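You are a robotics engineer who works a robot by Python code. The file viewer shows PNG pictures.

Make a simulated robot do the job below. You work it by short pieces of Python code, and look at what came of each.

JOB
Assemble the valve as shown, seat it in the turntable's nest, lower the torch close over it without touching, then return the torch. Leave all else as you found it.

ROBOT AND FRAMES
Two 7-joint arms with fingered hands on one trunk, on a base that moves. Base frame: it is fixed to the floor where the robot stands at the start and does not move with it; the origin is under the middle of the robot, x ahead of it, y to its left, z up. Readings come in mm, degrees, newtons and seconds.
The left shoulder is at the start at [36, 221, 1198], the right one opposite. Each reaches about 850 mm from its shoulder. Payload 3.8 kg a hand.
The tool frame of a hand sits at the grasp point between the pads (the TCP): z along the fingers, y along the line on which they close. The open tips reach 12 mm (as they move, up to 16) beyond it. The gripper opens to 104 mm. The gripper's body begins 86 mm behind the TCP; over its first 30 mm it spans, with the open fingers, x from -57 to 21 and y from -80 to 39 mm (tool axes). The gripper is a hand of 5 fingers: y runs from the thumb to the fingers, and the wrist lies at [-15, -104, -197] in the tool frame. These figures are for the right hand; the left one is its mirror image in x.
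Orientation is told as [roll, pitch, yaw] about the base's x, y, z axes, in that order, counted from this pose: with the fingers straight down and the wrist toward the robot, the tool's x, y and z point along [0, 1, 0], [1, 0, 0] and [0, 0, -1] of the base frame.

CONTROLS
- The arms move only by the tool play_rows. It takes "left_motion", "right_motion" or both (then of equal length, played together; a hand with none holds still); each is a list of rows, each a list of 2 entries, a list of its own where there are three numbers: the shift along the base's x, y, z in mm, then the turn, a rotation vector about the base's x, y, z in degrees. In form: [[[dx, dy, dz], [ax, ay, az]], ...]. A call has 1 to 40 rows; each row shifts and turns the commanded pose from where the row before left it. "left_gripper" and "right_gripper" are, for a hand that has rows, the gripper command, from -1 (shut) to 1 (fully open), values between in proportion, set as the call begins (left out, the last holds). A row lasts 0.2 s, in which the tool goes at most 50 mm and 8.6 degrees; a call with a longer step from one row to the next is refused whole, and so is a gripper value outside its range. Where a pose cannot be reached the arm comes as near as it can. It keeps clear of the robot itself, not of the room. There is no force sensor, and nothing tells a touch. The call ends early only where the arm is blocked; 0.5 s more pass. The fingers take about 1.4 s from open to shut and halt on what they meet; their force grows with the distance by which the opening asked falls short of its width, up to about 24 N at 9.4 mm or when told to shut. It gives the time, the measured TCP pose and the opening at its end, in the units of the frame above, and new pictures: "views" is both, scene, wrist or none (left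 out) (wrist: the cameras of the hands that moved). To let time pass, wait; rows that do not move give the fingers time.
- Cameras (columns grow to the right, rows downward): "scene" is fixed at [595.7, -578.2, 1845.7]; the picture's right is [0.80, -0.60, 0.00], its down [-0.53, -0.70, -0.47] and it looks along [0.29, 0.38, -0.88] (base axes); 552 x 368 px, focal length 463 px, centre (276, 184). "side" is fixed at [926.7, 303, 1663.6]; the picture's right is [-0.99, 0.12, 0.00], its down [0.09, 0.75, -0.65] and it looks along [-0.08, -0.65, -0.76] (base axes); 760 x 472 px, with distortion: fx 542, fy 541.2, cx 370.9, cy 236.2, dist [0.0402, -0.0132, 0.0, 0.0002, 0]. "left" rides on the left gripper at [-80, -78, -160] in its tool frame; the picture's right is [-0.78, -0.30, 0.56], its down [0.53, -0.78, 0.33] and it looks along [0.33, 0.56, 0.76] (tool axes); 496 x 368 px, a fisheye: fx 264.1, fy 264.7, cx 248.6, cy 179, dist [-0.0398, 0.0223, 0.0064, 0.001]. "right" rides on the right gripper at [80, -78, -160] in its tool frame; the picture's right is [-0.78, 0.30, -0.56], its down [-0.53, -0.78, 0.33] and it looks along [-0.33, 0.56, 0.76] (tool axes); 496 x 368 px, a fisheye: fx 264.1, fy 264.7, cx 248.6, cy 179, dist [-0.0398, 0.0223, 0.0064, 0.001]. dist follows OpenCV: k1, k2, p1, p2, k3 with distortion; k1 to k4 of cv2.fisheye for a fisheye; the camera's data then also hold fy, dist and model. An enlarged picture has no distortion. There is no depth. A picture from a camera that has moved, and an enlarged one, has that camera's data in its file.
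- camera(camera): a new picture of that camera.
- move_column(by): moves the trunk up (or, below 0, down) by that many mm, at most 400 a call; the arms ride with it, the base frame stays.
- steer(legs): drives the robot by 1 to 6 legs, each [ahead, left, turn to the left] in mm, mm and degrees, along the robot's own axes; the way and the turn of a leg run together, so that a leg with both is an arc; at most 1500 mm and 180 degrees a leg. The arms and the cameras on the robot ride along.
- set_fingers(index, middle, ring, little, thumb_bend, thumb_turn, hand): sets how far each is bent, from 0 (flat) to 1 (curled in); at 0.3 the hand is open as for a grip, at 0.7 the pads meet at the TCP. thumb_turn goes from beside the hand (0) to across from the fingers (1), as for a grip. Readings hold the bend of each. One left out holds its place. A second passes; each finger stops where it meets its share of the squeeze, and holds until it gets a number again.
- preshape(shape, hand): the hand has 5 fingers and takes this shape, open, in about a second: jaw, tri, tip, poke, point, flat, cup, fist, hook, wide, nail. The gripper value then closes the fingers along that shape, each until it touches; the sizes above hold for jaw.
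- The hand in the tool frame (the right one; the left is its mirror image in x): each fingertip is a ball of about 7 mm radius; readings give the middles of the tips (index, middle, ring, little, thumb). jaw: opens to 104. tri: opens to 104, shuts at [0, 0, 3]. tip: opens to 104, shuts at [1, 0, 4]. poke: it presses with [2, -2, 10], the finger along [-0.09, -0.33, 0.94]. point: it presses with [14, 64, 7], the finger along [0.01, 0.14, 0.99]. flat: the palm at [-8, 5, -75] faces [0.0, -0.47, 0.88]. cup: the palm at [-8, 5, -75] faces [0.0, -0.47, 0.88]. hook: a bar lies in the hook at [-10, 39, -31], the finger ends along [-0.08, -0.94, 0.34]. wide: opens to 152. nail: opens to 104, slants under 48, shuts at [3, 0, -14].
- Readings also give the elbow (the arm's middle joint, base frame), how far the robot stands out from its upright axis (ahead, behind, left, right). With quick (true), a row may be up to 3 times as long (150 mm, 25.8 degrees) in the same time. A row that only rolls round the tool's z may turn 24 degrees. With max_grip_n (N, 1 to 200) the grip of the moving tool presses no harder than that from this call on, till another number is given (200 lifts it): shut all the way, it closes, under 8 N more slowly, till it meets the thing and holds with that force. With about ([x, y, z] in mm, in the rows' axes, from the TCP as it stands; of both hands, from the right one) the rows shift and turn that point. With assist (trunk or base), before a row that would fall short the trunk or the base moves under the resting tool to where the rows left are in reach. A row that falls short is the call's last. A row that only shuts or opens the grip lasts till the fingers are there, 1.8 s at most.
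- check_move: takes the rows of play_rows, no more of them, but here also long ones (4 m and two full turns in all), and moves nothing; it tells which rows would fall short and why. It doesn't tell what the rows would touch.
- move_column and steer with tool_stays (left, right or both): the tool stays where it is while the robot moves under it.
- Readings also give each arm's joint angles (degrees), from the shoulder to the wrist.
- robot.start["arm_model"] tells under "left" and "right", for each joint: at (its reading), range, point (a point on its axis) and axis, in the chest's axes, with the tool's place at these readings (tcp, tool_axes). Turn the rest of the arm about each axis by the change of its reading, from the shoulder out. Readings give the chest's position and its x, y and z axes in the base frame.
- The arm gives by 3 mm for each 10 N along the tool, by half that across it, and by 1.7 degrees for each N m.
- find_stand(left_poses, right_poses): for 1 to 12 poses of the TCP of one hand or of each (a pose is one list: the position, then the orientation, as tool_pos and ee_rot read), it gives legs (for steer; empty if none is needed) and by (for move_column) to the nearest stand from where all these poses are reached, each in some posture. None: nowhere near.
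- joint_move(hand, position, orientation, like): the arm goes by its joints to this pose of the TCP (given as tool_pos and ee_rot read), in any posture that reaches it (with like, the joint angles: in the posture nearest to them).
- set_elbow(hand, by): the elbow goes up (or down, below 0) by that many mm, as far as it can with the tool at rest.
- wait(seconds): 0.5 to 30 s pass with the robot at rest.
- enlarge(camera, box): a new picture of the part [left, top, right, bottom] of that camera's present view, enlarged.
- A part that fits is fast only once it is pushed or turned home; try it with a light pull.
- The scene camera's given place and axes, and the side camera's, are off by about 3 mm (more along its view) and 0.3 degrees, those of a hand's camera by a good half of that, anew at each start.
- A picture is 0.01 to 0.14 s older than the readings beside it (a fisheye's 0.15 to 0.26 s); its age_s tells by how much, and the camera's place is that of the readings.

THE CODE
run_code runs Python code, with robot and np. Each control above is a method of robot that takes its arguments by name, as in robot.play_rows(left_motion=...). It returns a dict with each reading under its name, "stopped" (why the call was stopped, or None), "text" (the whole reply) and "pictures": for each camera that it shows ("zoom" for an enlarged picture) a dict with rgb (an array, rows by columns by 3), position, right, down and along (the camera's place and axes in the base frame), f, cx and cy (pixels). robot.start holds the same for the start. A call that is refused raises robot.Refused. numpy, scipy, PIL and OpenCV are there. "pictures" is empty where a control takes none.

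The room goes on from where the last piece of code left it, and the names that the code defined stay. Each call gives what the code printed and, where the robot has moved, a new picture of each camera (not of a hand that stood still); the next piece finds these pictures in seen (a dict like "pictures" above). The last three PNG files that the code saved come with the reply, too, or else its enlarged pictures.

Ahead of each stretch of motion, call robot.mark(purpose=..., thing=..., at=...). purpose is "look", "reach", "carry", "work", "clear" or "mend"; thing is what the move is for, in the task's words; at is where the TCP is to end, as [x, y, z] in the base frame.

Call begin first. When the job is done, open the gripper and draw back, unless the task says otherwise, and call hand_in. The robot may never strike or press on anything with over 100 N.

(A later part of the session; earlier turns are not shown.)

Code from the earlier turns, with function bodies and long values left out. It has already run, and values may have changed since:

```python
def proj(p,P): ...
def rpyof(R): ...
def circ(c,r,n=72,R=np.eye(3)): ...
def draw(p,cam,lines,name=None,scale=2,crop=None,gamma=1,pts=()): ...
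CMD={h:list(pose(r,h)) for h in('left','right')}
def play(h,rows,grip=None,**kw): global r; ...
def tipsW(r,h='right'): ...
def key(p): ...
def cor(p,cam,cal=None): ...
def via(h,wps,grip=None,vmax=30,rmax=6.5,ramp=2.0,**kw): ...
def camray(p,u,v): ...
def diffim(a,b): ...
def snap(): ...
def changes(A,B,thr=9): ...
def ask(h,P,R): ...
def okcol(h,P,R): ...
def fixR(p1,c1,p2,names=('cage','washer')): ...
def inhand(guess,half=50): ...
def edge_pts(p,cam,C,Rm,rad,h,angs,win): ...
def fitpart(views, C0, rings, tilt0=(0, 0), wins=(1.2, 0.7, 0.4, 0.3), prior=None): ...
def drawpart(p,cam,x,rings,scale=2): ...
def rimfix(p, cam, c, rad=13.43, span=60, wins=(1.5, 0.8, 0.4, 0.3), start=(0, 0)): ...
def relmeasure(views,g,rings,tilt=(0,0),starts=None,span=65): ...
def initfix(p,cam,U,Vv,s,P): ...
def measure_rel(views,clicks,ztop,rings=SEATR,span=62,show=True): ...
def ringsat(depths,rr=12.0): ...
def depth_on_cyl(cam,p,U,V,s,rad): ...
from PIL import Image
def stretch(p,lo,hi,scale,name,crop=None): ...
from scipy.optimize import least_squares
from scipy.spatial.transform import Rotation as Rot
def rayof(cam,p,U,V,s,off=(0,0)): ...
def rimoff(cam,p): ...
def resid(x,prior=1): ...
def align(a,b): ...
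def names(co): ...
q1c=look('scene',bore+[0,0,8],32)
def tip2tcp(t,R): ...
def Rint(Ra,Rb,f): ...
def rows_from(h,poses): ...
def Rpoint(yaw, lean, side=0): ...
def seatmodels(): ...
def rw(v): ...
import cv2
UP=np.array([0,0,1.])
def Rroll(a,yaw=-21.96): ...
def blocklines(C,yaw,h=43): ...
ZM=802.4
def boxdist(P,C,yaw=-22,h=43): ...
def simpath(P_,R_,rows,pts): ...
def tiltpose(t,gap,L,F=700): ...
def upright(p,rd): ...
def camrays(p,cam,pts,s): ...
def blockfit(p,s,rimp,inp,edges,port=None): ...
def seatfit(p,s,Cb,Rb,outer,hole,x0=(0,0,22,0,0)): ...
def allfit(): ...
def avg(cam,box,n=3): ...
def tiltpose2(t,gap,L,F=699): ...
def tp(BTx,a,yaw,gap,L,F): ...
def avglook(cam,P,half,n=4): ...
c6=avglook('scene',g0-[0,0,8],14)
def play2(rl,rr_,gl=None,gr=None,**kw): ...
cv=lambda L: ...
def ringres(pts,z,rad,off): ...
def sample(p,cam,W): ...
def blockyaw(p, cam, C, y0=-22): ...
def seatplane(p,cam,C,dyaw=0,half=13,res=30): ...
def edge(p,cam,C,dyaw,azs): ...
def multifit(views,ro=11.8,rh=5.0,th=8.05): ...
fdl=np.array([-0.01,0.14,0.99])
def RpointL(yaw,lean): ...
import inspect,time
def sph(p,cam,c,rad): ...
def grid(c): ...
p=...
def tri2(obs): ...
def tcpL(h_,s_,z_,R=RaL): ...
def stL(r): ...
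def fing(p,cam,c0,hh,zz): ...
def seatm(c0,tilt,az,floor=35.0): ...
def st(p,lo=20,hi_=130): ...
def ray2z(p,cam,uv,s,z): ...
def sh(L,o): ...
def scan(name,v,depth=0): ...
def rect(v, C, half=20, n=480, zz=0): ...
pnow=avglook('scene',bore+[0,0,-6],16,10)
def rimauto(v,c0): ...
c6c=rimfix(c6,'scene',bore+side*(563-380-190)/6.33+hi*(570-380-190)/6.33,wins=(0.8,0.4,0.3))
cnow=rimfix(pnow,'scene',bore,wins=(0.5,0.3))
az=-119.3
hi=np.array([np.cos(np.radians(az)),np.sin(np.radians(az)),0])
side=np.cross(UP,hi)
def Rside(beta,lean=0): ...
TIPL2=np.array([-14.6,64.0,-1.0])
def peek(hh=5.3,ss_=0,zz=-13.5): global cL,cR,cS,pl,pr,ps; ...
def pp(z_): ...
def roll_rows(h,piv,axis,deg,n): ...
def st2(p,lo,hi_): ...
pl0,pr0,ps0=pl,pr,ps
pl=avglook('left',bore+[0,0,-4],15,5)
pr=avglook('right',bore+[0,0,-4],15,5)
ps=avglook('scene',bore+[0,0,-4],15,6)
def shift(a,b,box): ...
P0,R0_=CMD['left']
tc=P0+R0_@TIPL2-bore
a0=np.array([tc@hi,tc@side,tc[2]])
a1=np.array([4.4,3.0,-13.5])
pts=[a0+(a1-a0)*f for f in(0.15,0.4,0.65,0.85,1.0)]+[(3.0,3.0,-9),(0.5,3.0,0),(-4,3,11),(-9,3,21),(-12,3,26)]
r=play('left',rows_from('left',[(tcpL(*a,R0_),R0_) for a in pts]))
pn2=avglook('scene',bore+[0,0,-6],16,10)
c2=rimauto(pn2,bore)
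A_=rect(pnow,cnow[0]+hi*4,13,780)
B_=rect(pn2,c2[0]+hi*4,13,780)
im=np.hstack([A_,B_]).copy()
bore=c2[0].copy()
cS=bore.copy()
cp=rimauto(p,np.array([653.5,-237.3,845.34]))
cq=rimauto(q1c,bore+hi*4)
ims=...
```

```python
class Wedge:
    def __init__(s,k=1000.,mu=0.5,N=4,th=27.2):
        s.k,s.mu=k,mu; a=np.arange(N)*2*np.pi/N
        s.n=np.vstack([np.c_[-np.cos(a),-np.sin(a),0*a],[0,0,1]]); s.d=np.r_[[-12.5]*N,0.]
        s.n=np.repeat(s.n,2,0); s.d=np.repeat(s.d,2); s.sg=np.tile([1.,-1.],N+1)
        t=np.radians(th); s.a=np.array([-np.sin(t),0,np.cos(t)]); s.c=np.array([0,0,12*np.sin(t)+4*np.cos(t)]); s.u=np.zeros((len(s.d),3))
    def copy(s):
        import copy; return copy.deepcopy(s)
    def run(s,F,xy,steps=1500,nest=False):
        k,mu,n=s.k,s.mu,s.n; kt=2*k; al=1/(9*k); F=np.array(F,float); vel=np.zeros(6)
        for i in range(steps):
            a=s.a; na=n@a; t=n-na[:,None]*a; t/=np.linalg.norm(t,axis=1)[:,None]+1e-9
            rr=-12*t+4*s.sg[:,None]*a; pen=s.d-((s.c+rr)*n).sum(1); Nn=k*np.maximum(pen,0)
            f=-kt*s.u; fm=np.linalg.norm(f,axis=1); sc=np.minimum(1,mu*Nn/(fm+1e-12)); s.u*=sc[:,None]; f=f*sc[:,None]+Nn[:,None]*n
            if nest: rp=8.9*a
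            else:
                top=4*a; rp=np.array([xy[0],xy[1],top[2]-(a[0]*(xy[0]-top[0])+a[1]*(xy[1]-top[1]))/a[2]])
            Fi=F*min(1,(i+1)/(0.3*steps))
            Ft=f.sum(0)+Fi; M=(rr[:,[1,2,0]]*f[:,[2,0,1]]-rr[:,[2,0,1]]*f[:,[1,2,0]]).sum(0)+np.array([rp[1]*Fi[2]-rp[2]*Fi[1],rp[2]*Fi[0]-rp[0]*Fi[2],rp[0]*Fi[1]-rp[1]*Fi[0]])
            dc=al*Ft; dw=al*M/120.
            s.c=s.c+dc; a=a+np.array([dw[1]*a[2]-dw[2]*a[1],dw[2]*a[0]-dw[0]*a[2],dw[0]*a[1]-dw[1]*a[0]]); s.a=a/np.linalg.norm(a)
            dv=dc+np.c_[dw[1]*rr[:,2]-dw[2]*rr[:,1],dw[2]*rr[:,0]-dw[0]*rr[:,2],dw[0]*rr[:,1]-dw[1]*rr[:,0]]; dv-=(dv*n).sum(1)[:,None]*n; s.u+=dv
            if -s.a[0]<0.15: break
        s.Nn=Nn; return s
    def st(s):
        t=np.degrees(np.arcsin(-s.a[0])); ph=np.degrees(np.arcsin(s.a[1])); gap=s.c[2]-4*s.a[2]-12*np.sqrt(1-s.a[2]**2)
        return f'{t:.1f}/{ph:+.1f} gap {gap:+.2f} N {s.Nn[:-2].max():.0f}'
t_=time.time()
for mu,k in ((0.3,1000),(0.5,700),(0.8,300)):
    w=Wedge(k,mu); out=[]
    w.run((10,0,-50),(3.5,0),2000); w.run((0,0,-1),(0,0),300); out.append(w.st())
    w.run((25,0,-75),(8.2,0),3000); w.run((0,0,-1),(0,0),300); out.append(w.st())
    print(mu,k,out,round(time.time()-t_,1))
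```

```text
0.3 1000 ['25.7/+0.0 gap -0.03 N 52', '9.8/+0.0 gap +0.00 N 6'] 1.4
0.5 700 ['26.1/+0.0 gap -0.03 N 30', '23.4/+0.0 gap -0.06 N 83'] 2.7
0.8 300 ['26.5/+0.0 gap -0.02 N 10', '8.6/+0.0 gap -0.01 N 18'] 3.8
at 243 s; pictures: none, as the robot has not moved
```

```python
def stir(w,V,T,turns=(1,-1),n=8,steps=250,rad=4.5):
    for sg in turns:
        for j in range(n+1):
            a=sg*2*np.pi*j/n; F=np.array([T*np.cos(a),T*np.sin(a),-V]); xy=(-1.6+rad*np.cos(a),rad*np.sin(a))
            runc(w,F,xy,steps)
def runc(w,F,xy,steps):
    # no ramp
    class _F: pass
    return w.run(np.array(F,float),xy,steps) if False else Wedge.run2(w,F,xy,steps)
src=inspect.getsource(Wedge.run).replace('def run(','def run2(').replace('Fi=F*min(1,(i+1)/(0.3*steps))','Fi=F')
import textwrap; ns={'np':np}; exec(textwrap.dedent(src),ns); Wedge.run2=ns['run2']
t_=time.time(); HIST={}
for mu,k in ((0.2,2000),(0.3,1300),(0.4,850),(0.5,650),(0.6,500),(0.8,340),(1.0,230)):
    w=Wedge(k,mu); out=[]
    w.run((18,0,-52),(7.5,0),1500); w.run2((0,0,-1),(0,0),200); out.append(w.st())
    stir(w,28,25); w.run2((0,0,-15),(0,0),300); w.run2((0,0,-1),(0,0),200); out.append(w.st())
    w.run((22,0,-76),(8.4,0),2500); w.run2((0,0,-1),(0,0),200); out.append(w.st())
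    w2=w.copy(); w2.run((15,15,-80),(7.5,1),2000); w2.run2((0,0,-1),(0,0),200); out.append(w2.st())
    HIST[mu]=w
    print(mu,k,out,round(time.time()-t_,1))
```

```text
0.2 2000 ['25.5/+0.0 gap -0.02 N 111', '25.4/+0.5 gap -0.01 N 110', '24.0/+0.4 gap -0.03 N 184', '23.5/+1.8 gap -0.03 N 199'] 2.6
0.3 1300 ['25.3/+0.0 gap -0.03 N 82', '25.2/+1.4 gap -0.01 N 80', '23.6/+1.1 gap -0.05 N 135', '23.2/+1.8 gap -0.05 N 143'] 5.1
0.4 850 ['25.0/+0.0 gap -0.04 N 64', '24.8/+2.6 gap -0.02 N 63', '22.6/+2.0 gap -0.06 N 108', '22.3/+2.3 gap -0.06 N 112'] 8.4
0.5 650 ['24.9/+0.0 gap -0.05 N 52', '24.7/+3.5 gap -0.02 N 51', '22.5/+2.8 gap -0.07 N 87', '22.4/+3.0 gap -0.07 N 88'] 11.2
0.6 500 ['24.8/+0.0 gap -0.05 N 43', '24.4/+5.5 gap -0.02 N 44', '22.0/+4.5 gap -0.08 N 74', '21.9/+4.5 gap -0.08 N 74'] 14.4
0.8 340 ['24.8/+0.0 gap -0.06 N 32', '24.2/+6.1 gap -0.03 N 29', '21.9/+5.3 gap -0.09 N 54', '21.8/+5.6 gap -0.08 N 53'] 16.9
1.0 230 ['24.4/+0.0 gap -0.06 N 25', '24.2/+3.6 gap -0.07 N 22', '20.4/+2.8 gap -0.10 N 43', '20.2/+3.3 gap -0.09 N 43'] 19.1
at 243 s; pictures: none, as the robot has not moved
```

```python
def test(w0,seq,rep=1):
    w=w0.copy()
    for _ in range(rep):
        for F,xy in seq:
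            w.run2(F,xy,450)
            if -w.a[0]<0.16: return 'THROUGH'
    w.run2((0,0,-1),(0,0),100); return w.st()[:19]
S={
 'static x8.4':[((0,0,-85),(8.4,0))]*3,
 'static x9.7':[((0,0,-85),(9.7,0))]*3,
 'H+30':[((30,0,-80),(8.4,0))]*3,
 'H-25':[((-25,0,-81),(8.4,0))]*3,
 'rock T30 hi':[((0,30,-79),(8,2)),((0,0,-85),(8,0)),((0,-30,-79),(8,-2)),((0,0,-85),(8,0))],
 'rock T45 hi':[((0,45,-72),(7.5,3)),((0,0,-85),(8,0)),((0,-45,-72),(7.5,-3)),((0,0,-85),(8,0))],
 'rock T60 hi':[((0,60,-60),(7,4)),((0,0,-85),(8,0)),((0,-60,-60),(7,-4)),((0,0,-85),(8,0))],
 'walk y5':[((0,0,-85),(5.5,5)),((0,0,-85),(8,0)),((0,0,-85),(5.5,-5)),((0,0,-85),(8,0))],
 'hole T45':[((0,45,-45),(-1.6,5)),((0,-45,-45),(-1.6,-5)),((0,0,-70),(8,0))],
 'hole T60':[((0,60,-60),(-1.6,5)),((0,-60,-60),(-1.6,-5)),((0,0,-70),(8,0))],
}
t_=time.time()
for nm,seq in S.items():
    print(f'{nm:13s}',[test(HIST[mu],seq,2) for mu in (0.3,0.5,0.8)],round(time.time()-t_))
```

```text
static x8.4   ['23.5/+1.1 gap -0.05', '22.1/+2.7 gap -0.08', '21.0/+4.9 gap -0.12'] 2
static x9.7   ['22.9/+1.0 gap -0.05', '20.8/+2.3 gap -0.09', 'THROUGH'] 4
H+30          ['23.0/+1.0 gap -0.05', '21.4/+2.4 gap -0.07', '19.7/+4.3 gap -0.09'] 7
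H-25          ['23.6/+1.1 gap -0.04', '22.5/+2.8 gap -0.07', '21.2/+5.0 gap -0.11'] 9
rock T30 hi   ['21.1/-1.4 gap -0.05', 'THROUGH', 'THROUGH'] 11
rock T45 hi   ['20.4/-3.0 gap -0.05', 'THROUGH', 'THROUGH'] 13
rock T60 hi   ['20.2/-4.3 gap -0.05', 'THROUGH', 'THROUGH'] 15
walk y5       ['22.9/-2.2 gap -0.05', '18.4/-2.4 gap -0.08', 'THROUGH'] 18
hole T45      ['23.5/-2.6 gap -0.02', '22.0/-5.3 gap -0.05', '21.9/-1.0 gap -0.08'] 20
hole T60      ['23.4/-3.4 gap -0.03', '22.2/-3.4 gap -0.06', '22.1/-1.1 gap -0.10'] 22
at 243 s; pictures: none, as the robot has not moved
```

```python
def cyc(w0,V,T,H,x,y,nmax=8):
    w=w0.copy(); tr=[]
    for i in range(nmax):
        for sg in (1,0,-1,0):
            w.run2((H,sg*T,-V),(x,sg*y),300 if sg else 150)
            if -w.a[0]<0.17: return f'thr {i+1}'
        tr.append(np.degrees(np.arcsin(-w.a[0])))
    return f'{tr[0]:.1f}>{tr[-1]:.1f}'
t_=time.time()
for V,T,H,x,y in ((75,15,15,8,1),(75,25,15,8,1),(72,35,15,7.5,2),(65,25,15,8,1),(62,35,15,7.5,2),(55,35,15,7.5,2),(50,45,15,7,3),(62,25,30,8,1)):
    print((V,T,H,x,y),round(np.linalg.norm([V,T,H])),[cyc(HIST[mu],V,T,H,x,y,6) for mu in (0.3,0.5,0.8)],round(time.time()-t_))
```

```text
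(75, 15, 15, 8, 1) 78 ['23.1>22.5', '21.5>20.5', 'thr 3'] 4
(75, 25, 15, 8, 1) 80 ['22.6>21.6', 'thr 4', 'thr 1'] 6
(72, 35, 15, 7.5, 2) 81 ['22.3>21.4', 'thr 3', 'thr 2'] 8
(65, 25, 15, 8, 1) 71 ['23.2>23.0', '21.2>19.0', 'thr 2'] 12
(62, 35, 15, 7.5, 2) 73 ['22.9>22.7', 'thr 5', 'thr 2'] 15
(55, 35, 15, 7.5, 2) 67 ['23.3>23.2', '21.1>20.0', 'thr 2'] 18
(50, 45, 15, 7, 3) 69 ['23.1>22.8', '21.1>19.3', 'thr 3'] 21
(62, 25, 30, 8, 1) 73 ['23.1>22.9', '21.0>18.8', 'thr 2'] 25
at 243 s; pictures: none, as the robot has not moved
```

```python
Rn=RpointL(az,-1.5); print(rpyof(Rn))
t0=CMD['left'][0]+CMD['left'][1]@TIPL2; t1=bore+hi*3.0+side*0.8+UP*12
n=14; ss=(1-np.cos(np.pi*np.arange(1,n+1)/n))/2*0.4+np.arange(1,n+1)/n*0.6
poses=[]
for s_ in ss:
    R=Rint(CMD['left'][1],Rn,s_); t=t0+(t1-t0)*np.array([s_,s_,s_**2]); poses.append((t-R@TIPL2,R))
rows=rows_from('left',poses); print(max(np.linalg.norm(x[1]) for x in rows), robot.check_move(left_motion=rows)['text'][:30])
robot.mark(purpose='mend',thing='tilted seat in the valve block',at=[float(v) for v in poses[-1][0]])
r=play('left',rows); stL(r)
pr=avglook('right',bore+[0,0,5],20,3); ps=avglook('scene',bore+[0,0,5],20,5)
tl=CMD['left'][0]+CMD['left'][1]@TIPL2
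cS=bore.copy(); cR=rimfix(pr,'right',bore+[-1,0,0],wins=(2,1,0.5,0.3))[0]; print(cS,cR)
for p_,cam,c_,nm,sc in((pr,'right',cR,'a.png',1.8),(ps,'scene',cS,'b.png',2.2)):
    t_=tl+(c_-bore); draw(p_,cam,[circ(c_,13.45),sph(p_,cam,t_,7),np.array([t_,t_-Rn@fdl*16])],nm,scale=sc,gamma=0.6)
```

```text
[   0.58    6.55 -119.26]
8.076641134422836 every row is in reach
left fin
t 246.5 stop None | cmd [ 696.75 -189.64  863.79] [   0.58    6.55 -119.26] | read [ 696.1 -191.1  865.9] [0.7, 6.2, -119.1] gap 0.3
 tips [[-14.3, 63.0, 0.2], [9.6, -6.7, -57.1], [25.5, -10.1, -62.9], [37.0, -10.2, -66.5], [-17.9, 31.7, -27.5]] q [44.6, 9.6, -67.9, 71.9, 65.9, -63.3, -49.1]
 defl hi/side/z [1.6 0.1 2.1] rot about hi/side/z [ 0.1 -0.3  0.1] | tip read [ 3.5  1.4 13.4] rigid [ 4.7  1.1 14.5] F~ 7 bend None
[ 653.65 -235.05  845.34] [ 653.97 -235.89  845.34]
at 246 s; pictures: scene, left, side, a.png, b.png
```

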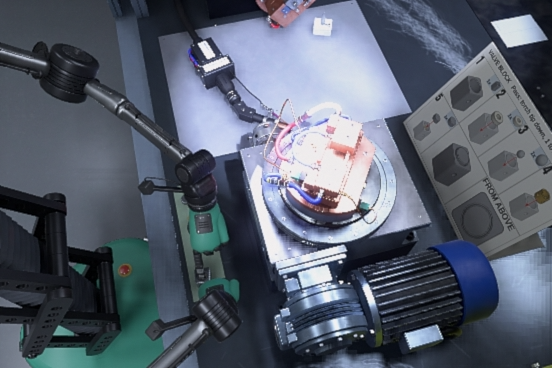

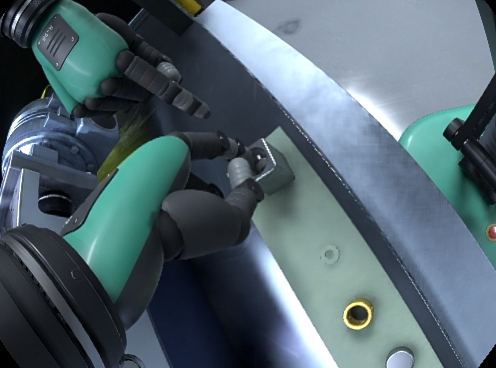

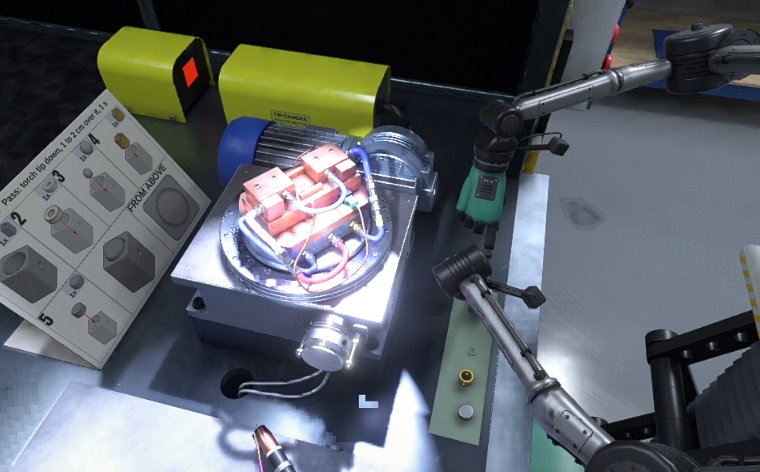

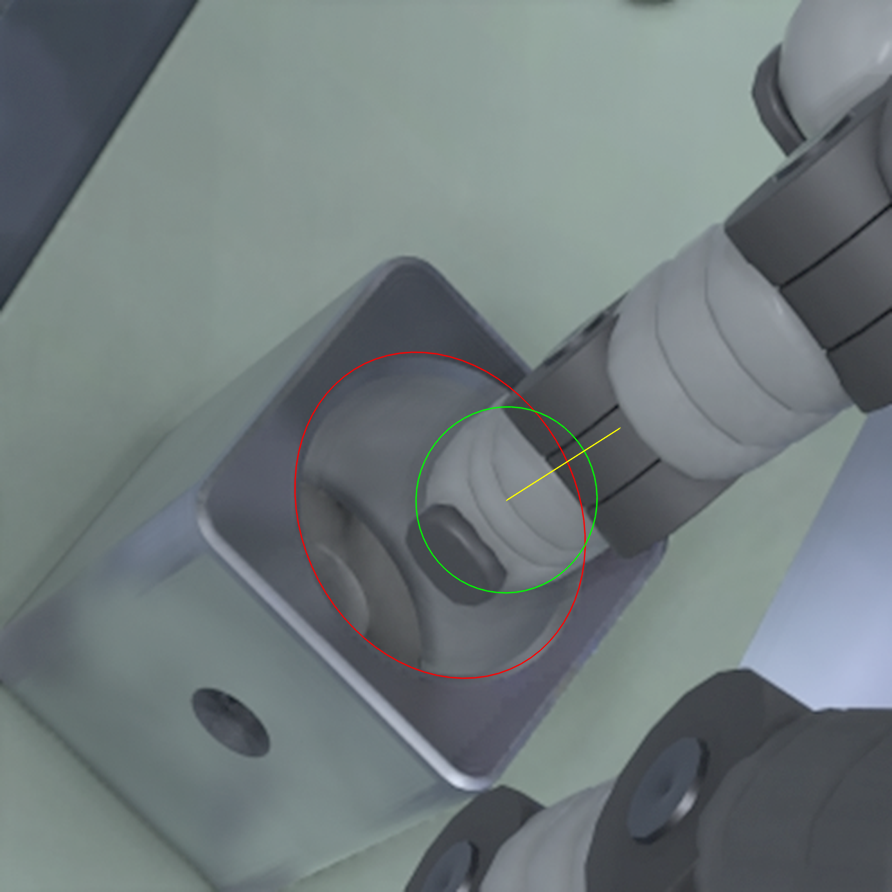

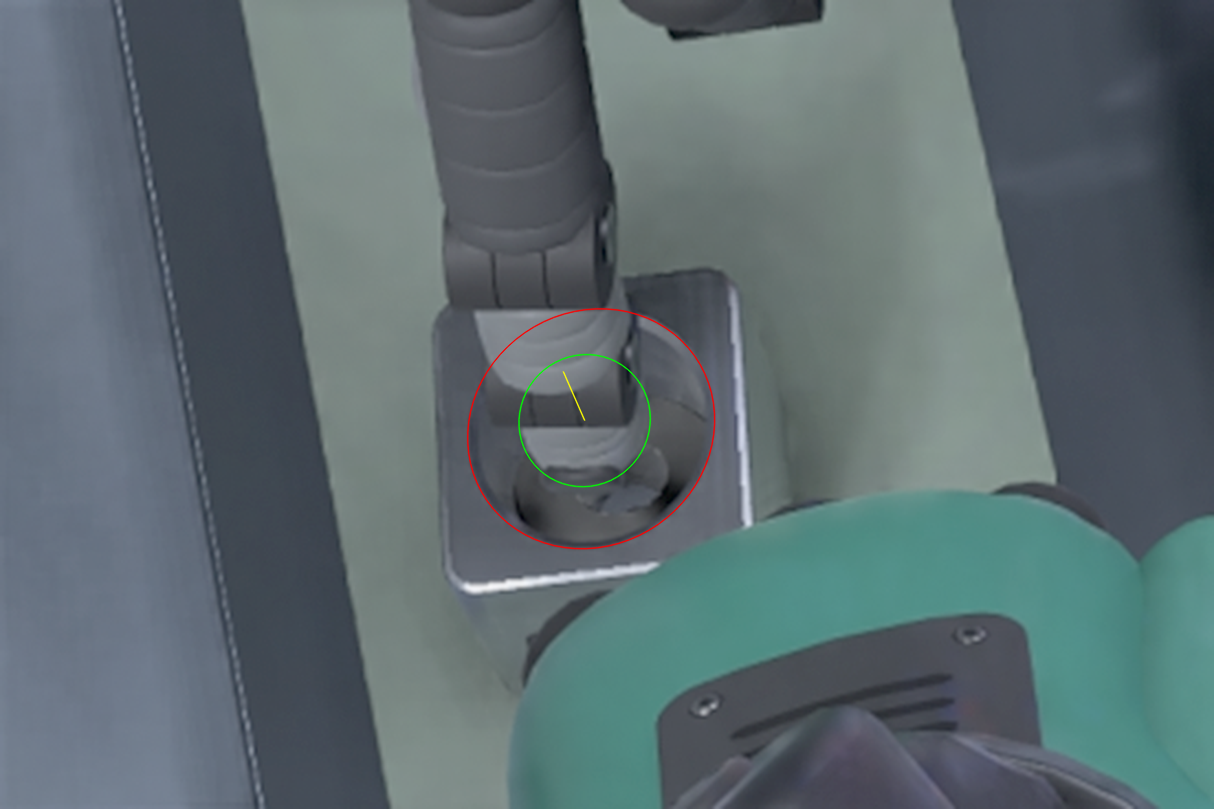

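```python
def pn(z_,s_=0,h_=0): return tcpL(4.8-0.125*max(0,-16.5-z_)+h_,0.3-0.05*max(0,-16.5-z_)+s_,z_,Rn)
robot.mark(purpose='mend',thing='tilted seat in the valve block',at=[float(v) for v in pn(-38.5)])
poses=[(tcpL(*a,Rn),Rn) for a in((3.0,0.6,7),(3.2,0.4,-1),(3.9,0.3,-8),(4.4,0.3,-12.5))]+[(pn(z_),Rn) for z_ in(-16.5,-22,-28,-34,-38.5)]
r=play('left',rows_from('left',poses)); stL(r)
def snap():
    return dict(r=avglook('right',bore,20,3),s=avglook('scene',bore,20,4))
def show(snaps,name='a.png'):
    top=[];bot=[]
    for sn in snaps:
        for p_,cam,sc,L in((sn['r'],'right',1.5,top),(sn['s'],'scene',2.8,bot)):
            im=draw(p_,cam,[circ(bore,13.45)],None,scale=sc,gamma=0.55)
            u,v=(proj(cor(p_,cam),[bore])[0]*sc).astype(int); u=min(max(u,260),im.shape[1]-260); v=min(max(v,260),im.shape[0]-260); L.append(im[v-260:v+260,u-260:u+260])
    Image.fromarray(np.vstack([np.hstack(top),np.hstack(bot)])).save(name)
sA=snap()
r=play('left',rows_from('left',[(pn(-38.5,s_),Rn) for s_ in(3,6.5,9)])); stL(r)
sB=snap(); show([sA,sB])
```

```text
t 248.8 stop None | cmd [ 695.82 -188.03  813.29] [   0.58    6.55 -119.26] | read [ 696.4 -191.3  830.2] [0.6, 2.3, -119.3] gap 0.3
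 tips [[-15.0, 65.7, -1.7], [9.6, -6.7, -57.1], [25.5, -10.1, -62.9], [37.0, -10.2, -66.5], [-17.9, 31.7, -27.5]] q [41.7, 7.5, -66.2, 63.8, 69.7, -58.4, -58.5]
 defl hi/side/z [ 2.6  2.1 16.9] rot about hi/side/z [ 0.  -4.2 -0. ] | tip read [  6.6   0.9 -16.2] rigid [  4.9   1.3 -16.9] F~ 56 bend None
t 249.9 stop None | cmd [ 703.67 -192.43  813.29] [   0.58    6.55 -119.26] | read [ 700.4 -193.8  829.3] [0.1, 2.2, -120.1] gap 0.3
 tips [[-17.7, 63.9, -1.1], [9.6, -6.7, -57.1], [25.5, -10.1, -62.9], [37.0, -10.2, -66.5], [-17.9, 31.7, -27.5]] q [42.4, 6.1, -65.6, 60.8, 71.1, -59.1, -61.0]
 defl hi/side/z [ 2.8 -2.2 16. ] rot about hi/side/z [-0.5 -4.3 -0.8] | tip read [  4.8   2.  -17.4] rigid [  4.9   5.1 -17.5] F~ 53 bend None
at 250 s; pictures: scene, left, side, a.png
```

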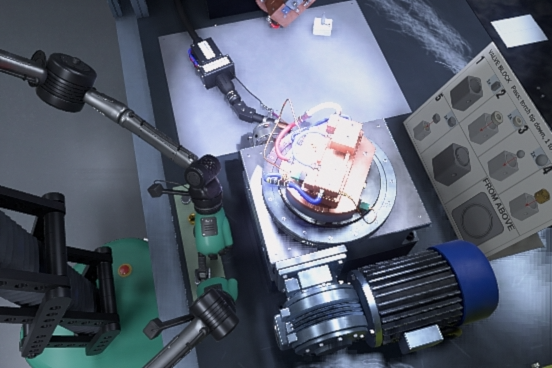

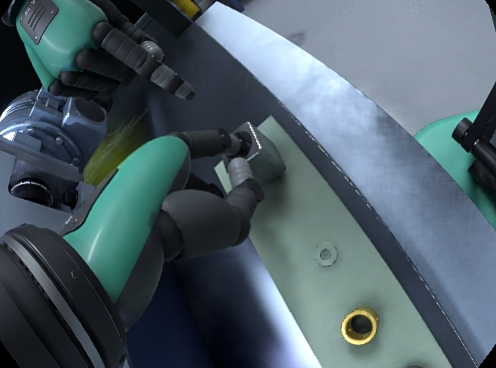

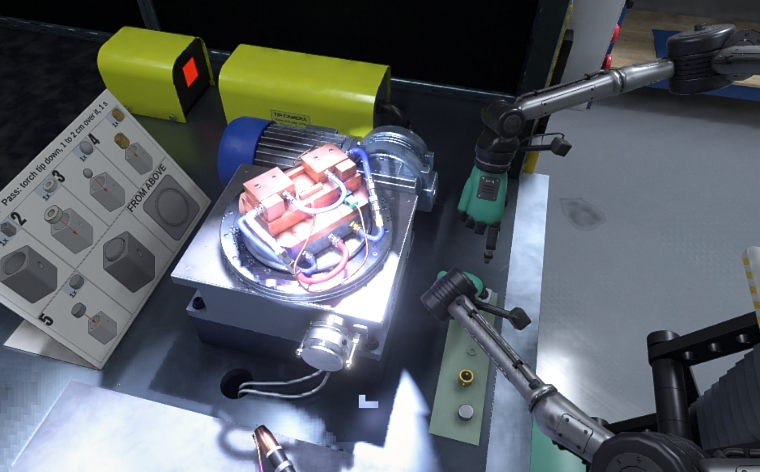

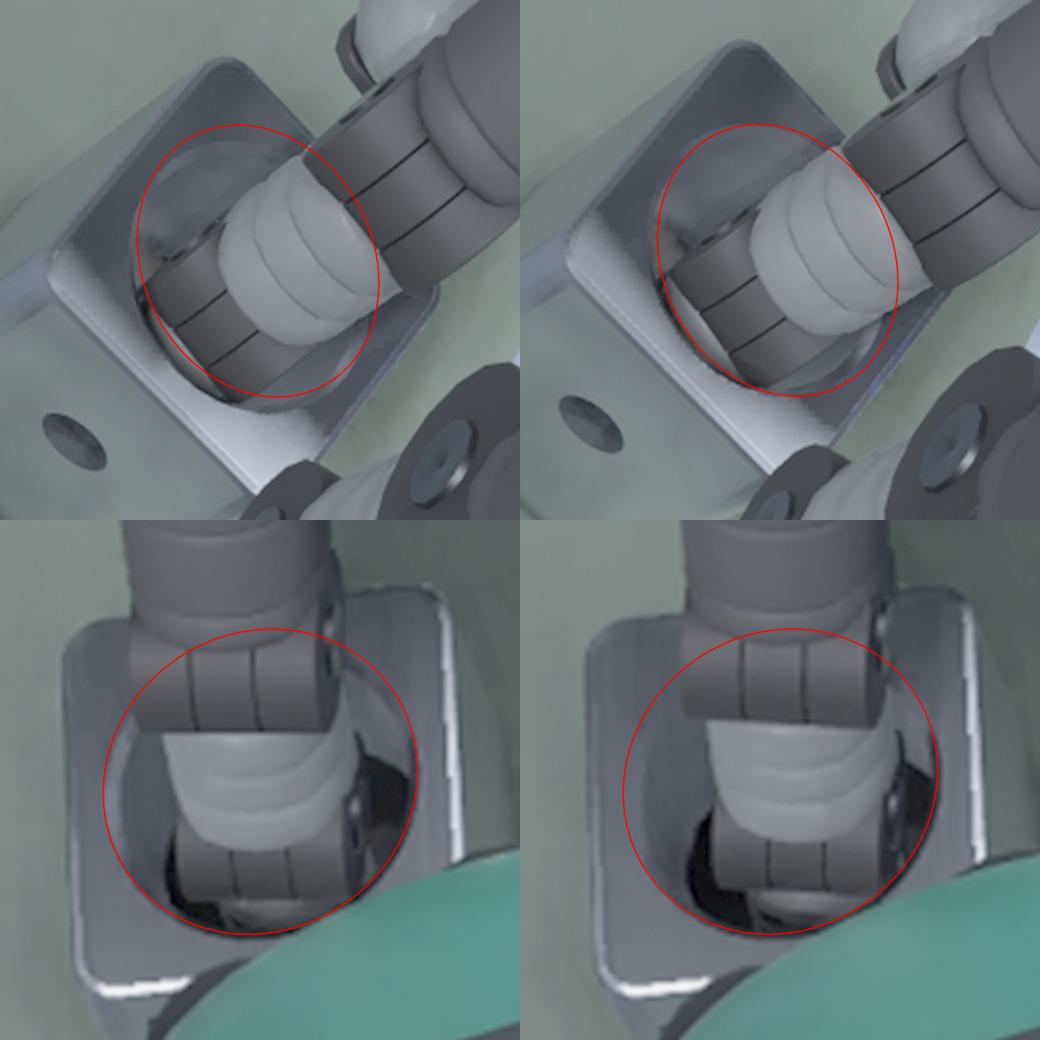

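```python
robot.mark(purpose='mend',thing='tilted seat in the valve block',at=[float(v) for v in pn(-42,-17)])
r=play('left',rows_from('left',[(pn(z_,s_),Rn) for z_,s_ in((-39.5,6),(-41,0),(-42,-7),(-42,-13),(-42,-17))])); stL(r)
sC=snap(); show([sA,sB,sC])
```

```text
t 251.4 stop None | cmd [ 681.06 -179.24  809.79] [   0.58    6.55 -119.26] | read [ 684.8 -186.4  828.1] [1.3, 1.4, -118.6] gap 95.9
 tips [[-3.2, 63.0, -1.2], [9.6, -6.7, -57.1], [25.5, -10.1, -62.9], [37.0, -10.2, -66.5], [-17.9, 31.7, -27.5]] q [39.5, 10.1, -66.5, 69.0, 68.0, -56.8, -56.0]
 defl hi/side/z [ 4.4  6.8 18.3] rot about hi/side/z [ 0.8 -5.1  0.6] | tip read [  5.4   0.9 -17.7] rigid [  6.5 -10.5 -18.1] F~ 61 bend None
at 251 s; pictures: scene, left, side, a.png
```

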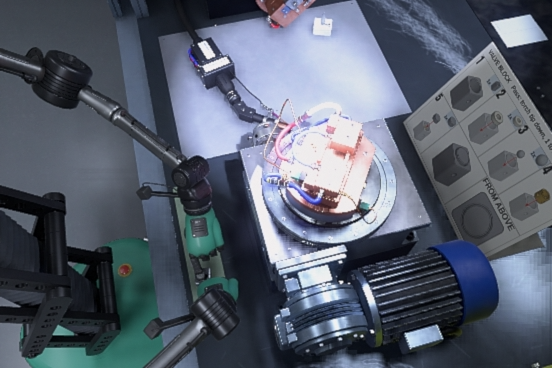

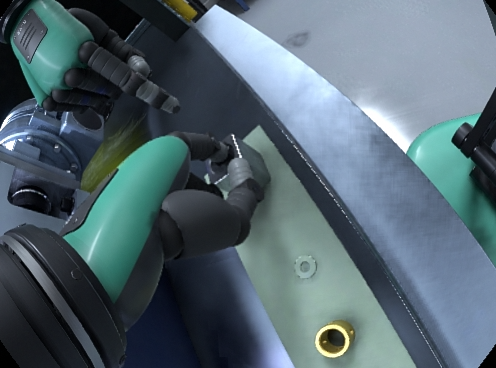

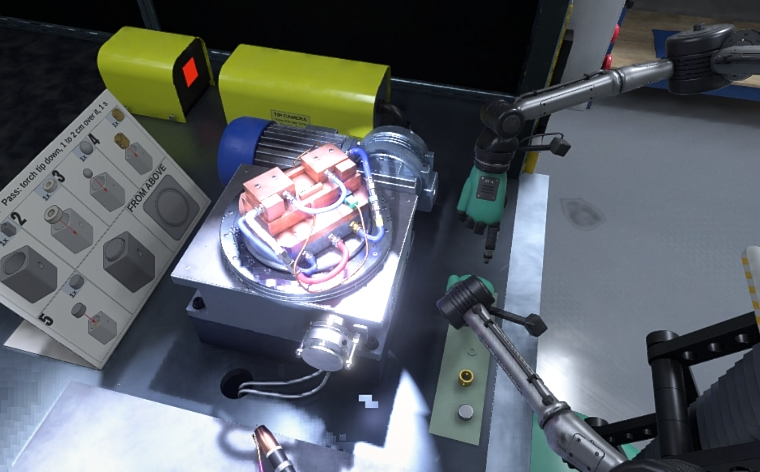

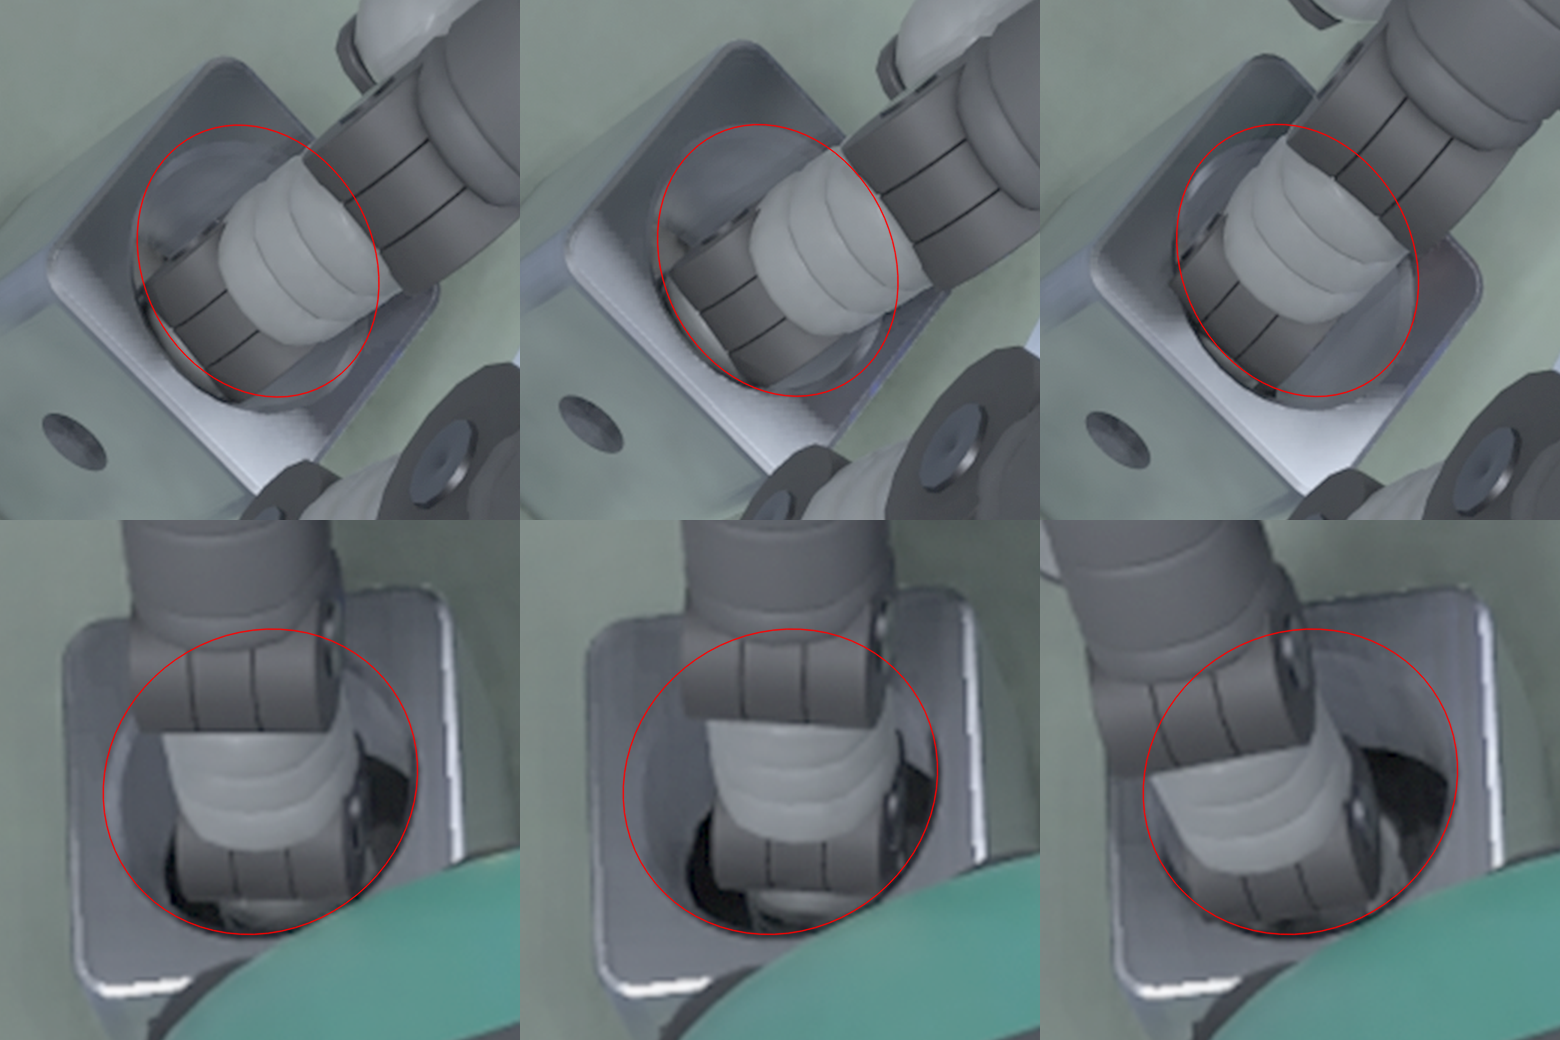

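```python
def cyc2(w0,seq,nmax=6):
    w=w0.copy(); tr=[]
    for i in range(nmax):
        for F,xy,n_ in seq:
            w.run2(F,xy,n_)
            if -w.a[0]<0.17: return f'thr {i+1}'
        tr.append(np.degrees(np.arcsin(-w.a[0])))
    return f'{tr[0]:.1f}>{tr[-1]:.1f}'
U=((0,0,-1),(0,0),80)
S={
 'slant T27 y3':[((18,27,-72),(7,3),350),U,((18,-27,-72),(7,-3),350),U],
 'slant T18 y3':[((18,18,-75),(7,3),350),U,((18,-18,-75),(7,-3),350),U],
 'upright y4':[((18,0,-77),(6.2,4),350),U,((18,0,-77),(6.2,-4),350),U],
 'roll T18 y-1.5':[((18,18,-75),(7.8,-1.5),350),((18,-18,-75),(7.8,1.5),350)],
 'roll T25 y-1.5':[((18,25,-73),(7.8,-1.5),350),((18,-25,-73),(7.8,1.5),350)],
 'joint T10 y1':[((18,10,-77),(7.8,1),350),((18,-10,-77),(7.8,-1),350)],
 'H +35 -10':[((35,0,-70),(7.5,0),350),((-10,0,-79),(8,0),350)],
}
t_=time.time()
for nm,seq in S.items():
    print(f'{nm:15s}',[cyc2(HIST[mu],seq) for mu in (0.3,0.4,0.5,0.8)],round(time.time()-t_))
print([HIST[mu].st() for mu in (0.3,0.4,0.5,0.8)])
```

```text
slant T27 y3    ['22.7>22.4', 'thr 5', 'thr 3', 'thr 2'] 3
slant T18 y3    ['22.9>22.6', 'thr 6', 'thr 3', 'thr 2'] 7
upright y4      ['23.3>23.2', '21.8>21.0', '21.1>18.5', 'thr 2'] 11
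roll T18 y-1.5  ['23.6>23.6', '22.5>22.5', '22.4>22.3', '21.6>21.4'] 16
roll T25 y-1.5  ['23.4>23.3', '22.2>22.0', '22.0>21.7', '20.6>19.8'] 20
joint T10 y1    ['23.2>22.8', '21.9>21.4', '21.6>20.9', 'thr 4'] 24
H +35 -10       ['23.6>23.4', '22.5>22.3', '22.4>22.1', '21.0>20.2'] 28
['23.6/+1.1 gap -0.05 N 135', '22.6/+2.0 gap -0.06 N 108', '22.5/+2.8 gap -0.07 N 87', '21.9/+5.3 gap -0.09 N 54']
at 251 s; pictures: none, as the robot has not moved
```

```python
def Rr(a): return Rot.from_rotvec(np.radians(a)*hi).as_matrix()@Rn
def tipc():
    t=CMD['left'][0]+CMD['left'][1]@TIPL2-bore; return np.array([t@hi,t@side,t[2]])
def refix():
    global bore,ps
    ps=avglook('scene',bore,20,5); best=None
    for dx,dy in ((0,0),(1.5,0),(-1.5,0),(0,1.5),(0,-1.5),(3,0),(-3,0),(0,3),(0,-3),(2,2),(-2,2),(2,-2),(-2,-2)):
        try: c,e=rimfix(ps,'scene',bore+[dx,dy,0],span=50,wins=(0.9,0.4,0.3))
        except Exception: continue
        if best is None or e<best[1]: best=(c,e)
    d=best[0]-bore; print('block shift',np.round([d@hi,d@side],2),'res',round(best[1],3)); 
    if best[1]<0.03: bore=best[0].copy()
a0=tipc(); print(a0)
a1=np.array([5.3,0.8,-15.5])
poses=[(tcpL(*(a0+(a1-a0)*np.array([f,g,f])),Rr(a)),Rr(a)) for f,g,a in((0.15,0.3,0),(0.45,0.65,1),(0.78,0.92,2),(1,1,3))]
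poses+=[(tcpL(4.6,1.2,-12.3,Rr(8)),Rr(8)),(tcpL(3.6,2.8,-11.5,Rr(14)),Rr(14))]
robot.mark(purpose='mend',thing='tilted seat in the valve block',at=[float(v) for v in poses[-1][0]])
r=play('left',rows_from('left',poses)); stL(r)
refix(); show([snap()])
```

```text
[  1.61 -17.97 -42.  ]
t 253.1 stop None | cmd [ 696.46 -190.16  843.62] [  14.67    6.34 -117.67] | read [ 695.7 -190.2  845. ] [14.8, 6.1, -117.6] gap 0.1
 tips [[-18.3, 56.9, 2.1], [9.6, -6.7, -57.1], [25.5, -10.1, -62.9], [37.0, -10.2, -66.5], [-17.9, 31.7, -27.5]] q [40.3, 15.1, -72.4, 81.5, 51.8, -51.0, -44.2]
 defl hi/side/z [ 0.4 -0.6  1.4] rot about hi/side/z [ 0.1 -0.2  0.1] | tip read [ -3.3  -0.8 -13.1] rigid [ 4.1  2.2 -9.9] F~ 5 bend None
block shift [ 0.78 -1.2 ] res 0.035
at 253 s; pictures: scene, left, side, a.png
```

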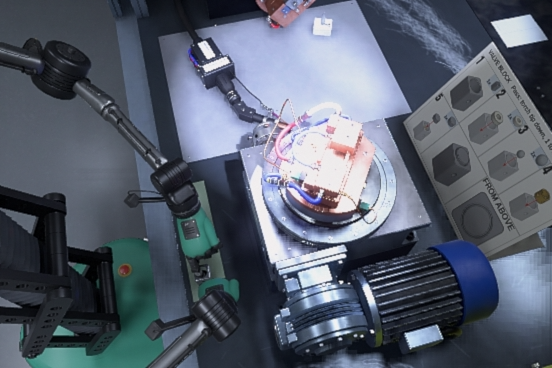

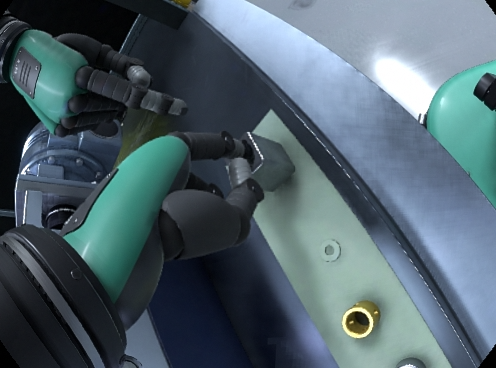

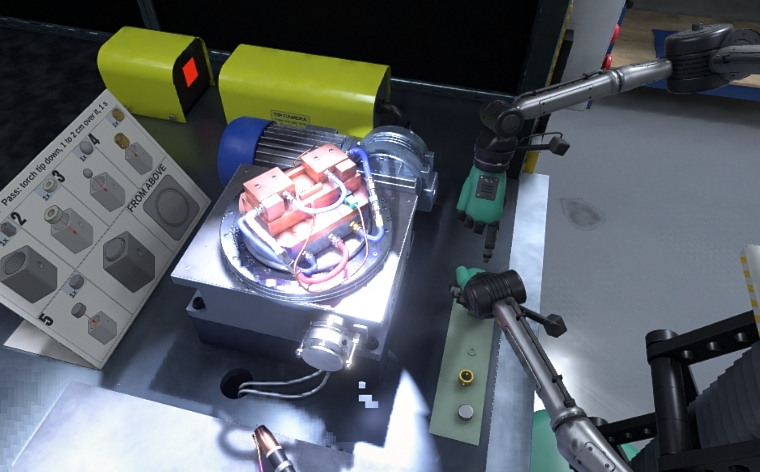

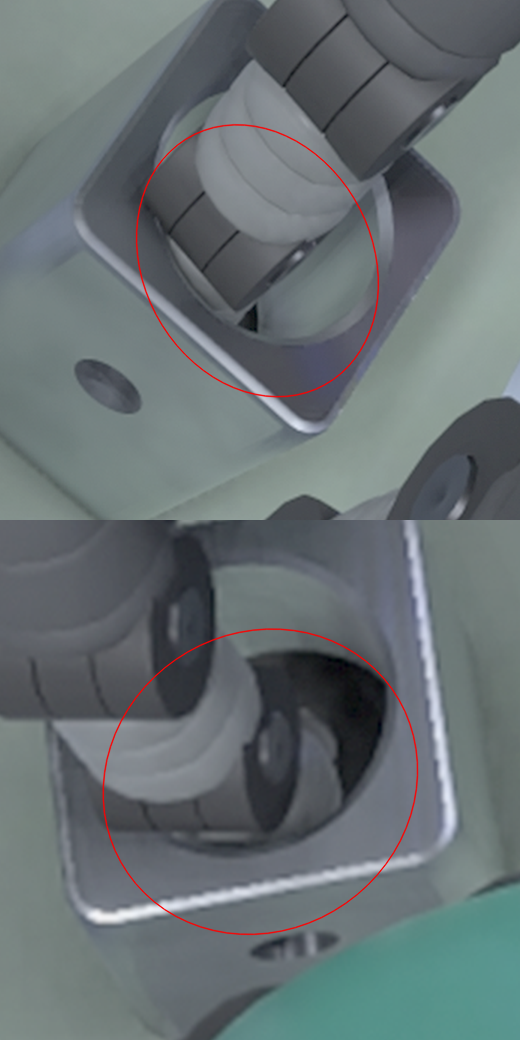

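```python
print(r['left_bend'])
ps=avglook('scene',bore+[0,0,-15],40,4); pr=avglook('right',bore+[0,0,-15],40,3); pl=avglook('left',bore+[0,0,-15],40,3)
draw(ps,'scene',blocklines(bore,-28),'a.png',scale=2.5,gamma=0.6,crop=(350,100,1050,800))
draw(pr,'right',blocklines(bore,-28),'b.png',scale=1.8,gamma=0.6)
draw(pl,'left',blocklines(bore,-28),'c.png',scale=1.8,gamma=0.6)
```

```text
[0.32, 1.0, 1.0, 1.0, 1.0, 0.87]
at 253 s; pictures: a.png, b.png, c.png
```

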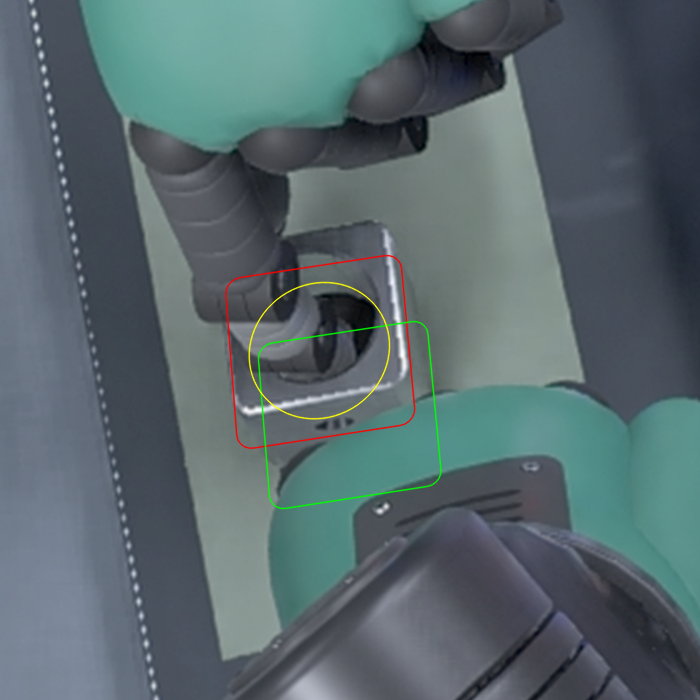

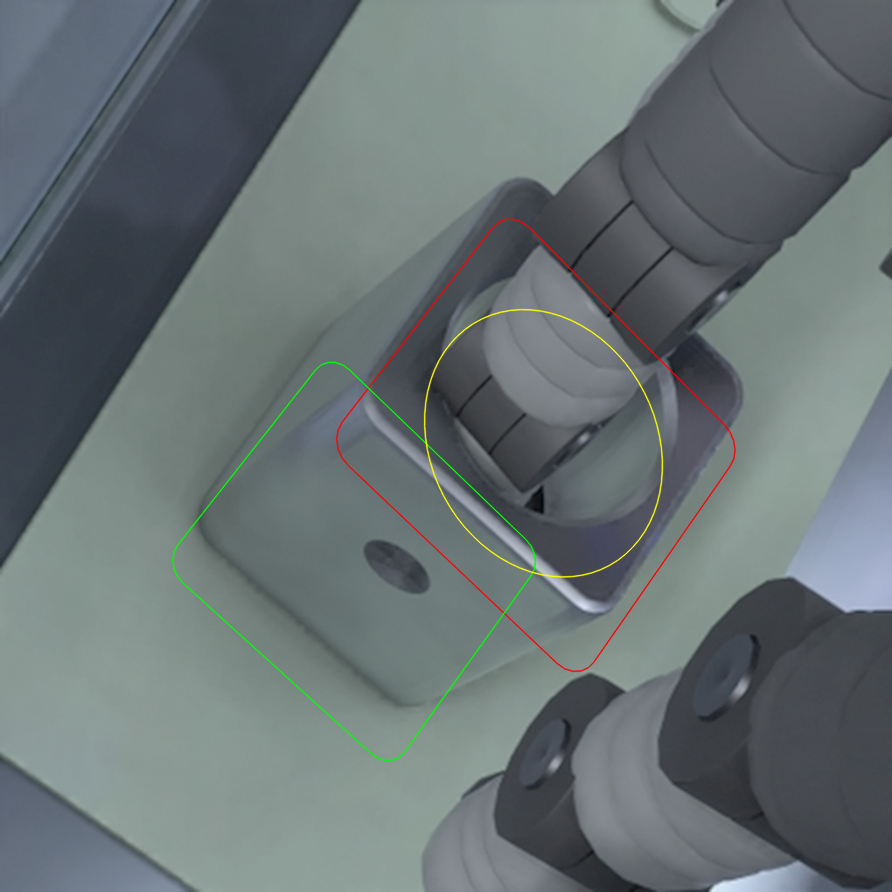

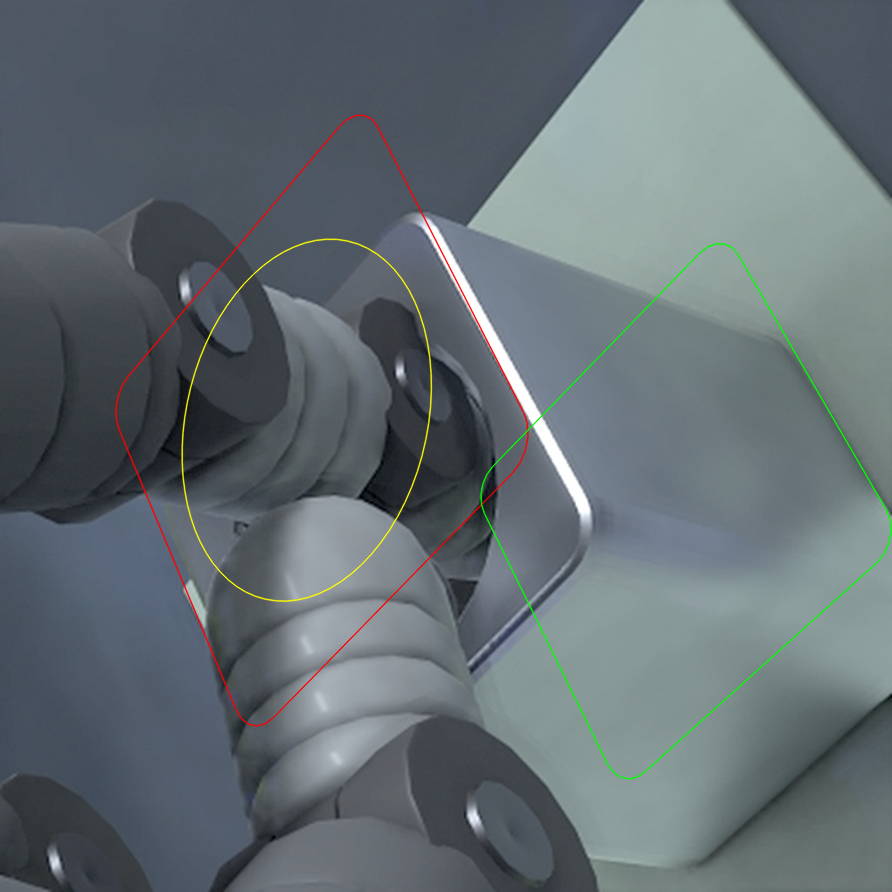

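```python
def sqdist(xy,half=17.0,rc=3.0):
    q=np.abs(xy)-(half-rc); return np.linalg.norm(np.maximum(q,0),axis=1)+np.minimum(q.max(1),0)-rc
def fitblock(views,x0):
    def f(x):
        R=Rot.from_rotvec(np.radians(x[3:6])).as_matrix(); out=[]
        for i,v in enumerate(views):
            C=bore+x[:3]+(x[6+3*(i-1):9+3*(i-1)] if i else 0)
            for key,zz in(('top',-0.3),('bot',-42.5),('rim',0)):
                if key not in v: continue
                o,D=camrays(v['p'],v['cam'],v[key],v['s']); o=(o-C)@R; D=D@R; W=o+D*((zz-o[2])/D[:,2])[:,None]
                out+=list(np.linalg.norm(W[:,:2],axis=1)-13.43) if key=='rim' else list(sqdist(W[:,:2],16.7))
        out+=list(0.15*x[6:])
        return out
    s=least_squares(f,np.r_[x0,np.zeros(3*(len(views)-1))]); R=Rot.from_rotvec(np.radians(s.x[3:6])).as_matrix()
    print(np.round(s.x,1),np.sqrt(np.mean(s.fun**2)).round(2),'axis hi/side',np.degrees([R[:,2]@hi,R[:,2]@side]).round(1)); return bore+s.x[:3],R
o=np.array([350,100])
Vb=[dict(p=ps,cam='scene',s=2.5,top=sh([(260,411),(320,399),(385,386),(403,360),(396,300),(389,245),(370,223),(330,228),(232,370)],o),rim=sh([(310,381),(345,372),(370,345),(375,305),(350,265),(315,254)],o)),
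    dict(p=pr,cam='right',s=1.8,top=[(385,422),(480,510),(575,598),(630,578),(690,490),(738,420),(720,360),(545,190),(495,195),(440,285),(380,375)],bot=[(215,545),(300,620),(385,697),(215,485),(290,380)],rim=[(590,523),(540,512),(490,478),(450,410),(443,350),(480,288),(650,495),(677,420)]),
    dict(p=pl,cam='left',s=1.8,top=[(435,232),(510,365),(580,495),(570,575),(490,652),(390,235),(340,292)],bot=[(795,360),(850,450),(885,508),(870,718),(760,815)])]
Cb,Rb6=fitblock(Vb,[3,5,1,0,0,-28])
tt=(tipsW(r,'left')[0]-Cb)@Rb6; print('tip in block frame (x=F-ish,y=L-ish,z)',np.round(tt,1))
cor4=np.array([Cb+Rb6@[17*i,17*j,-43] for i in(-1,1) for j in(-1,1)]); print(np.round(cor4[:,2]-ZM,1))
```

```text
[  2.2   8.3  -3.8  -0.1   0.  -26.    0.7  -0.9   0.5   2.5  -1.2   1. ] 0.35 axis hi/side [-0.1  0. ]
tip in block frame (x=F-ish,y=L-ish,z) [ 1.1 -5.1 -9.2]
[-3.9 -3.9 -3.9 -3.9]
at 253 s; pictures: none, as the robot has not moved
```

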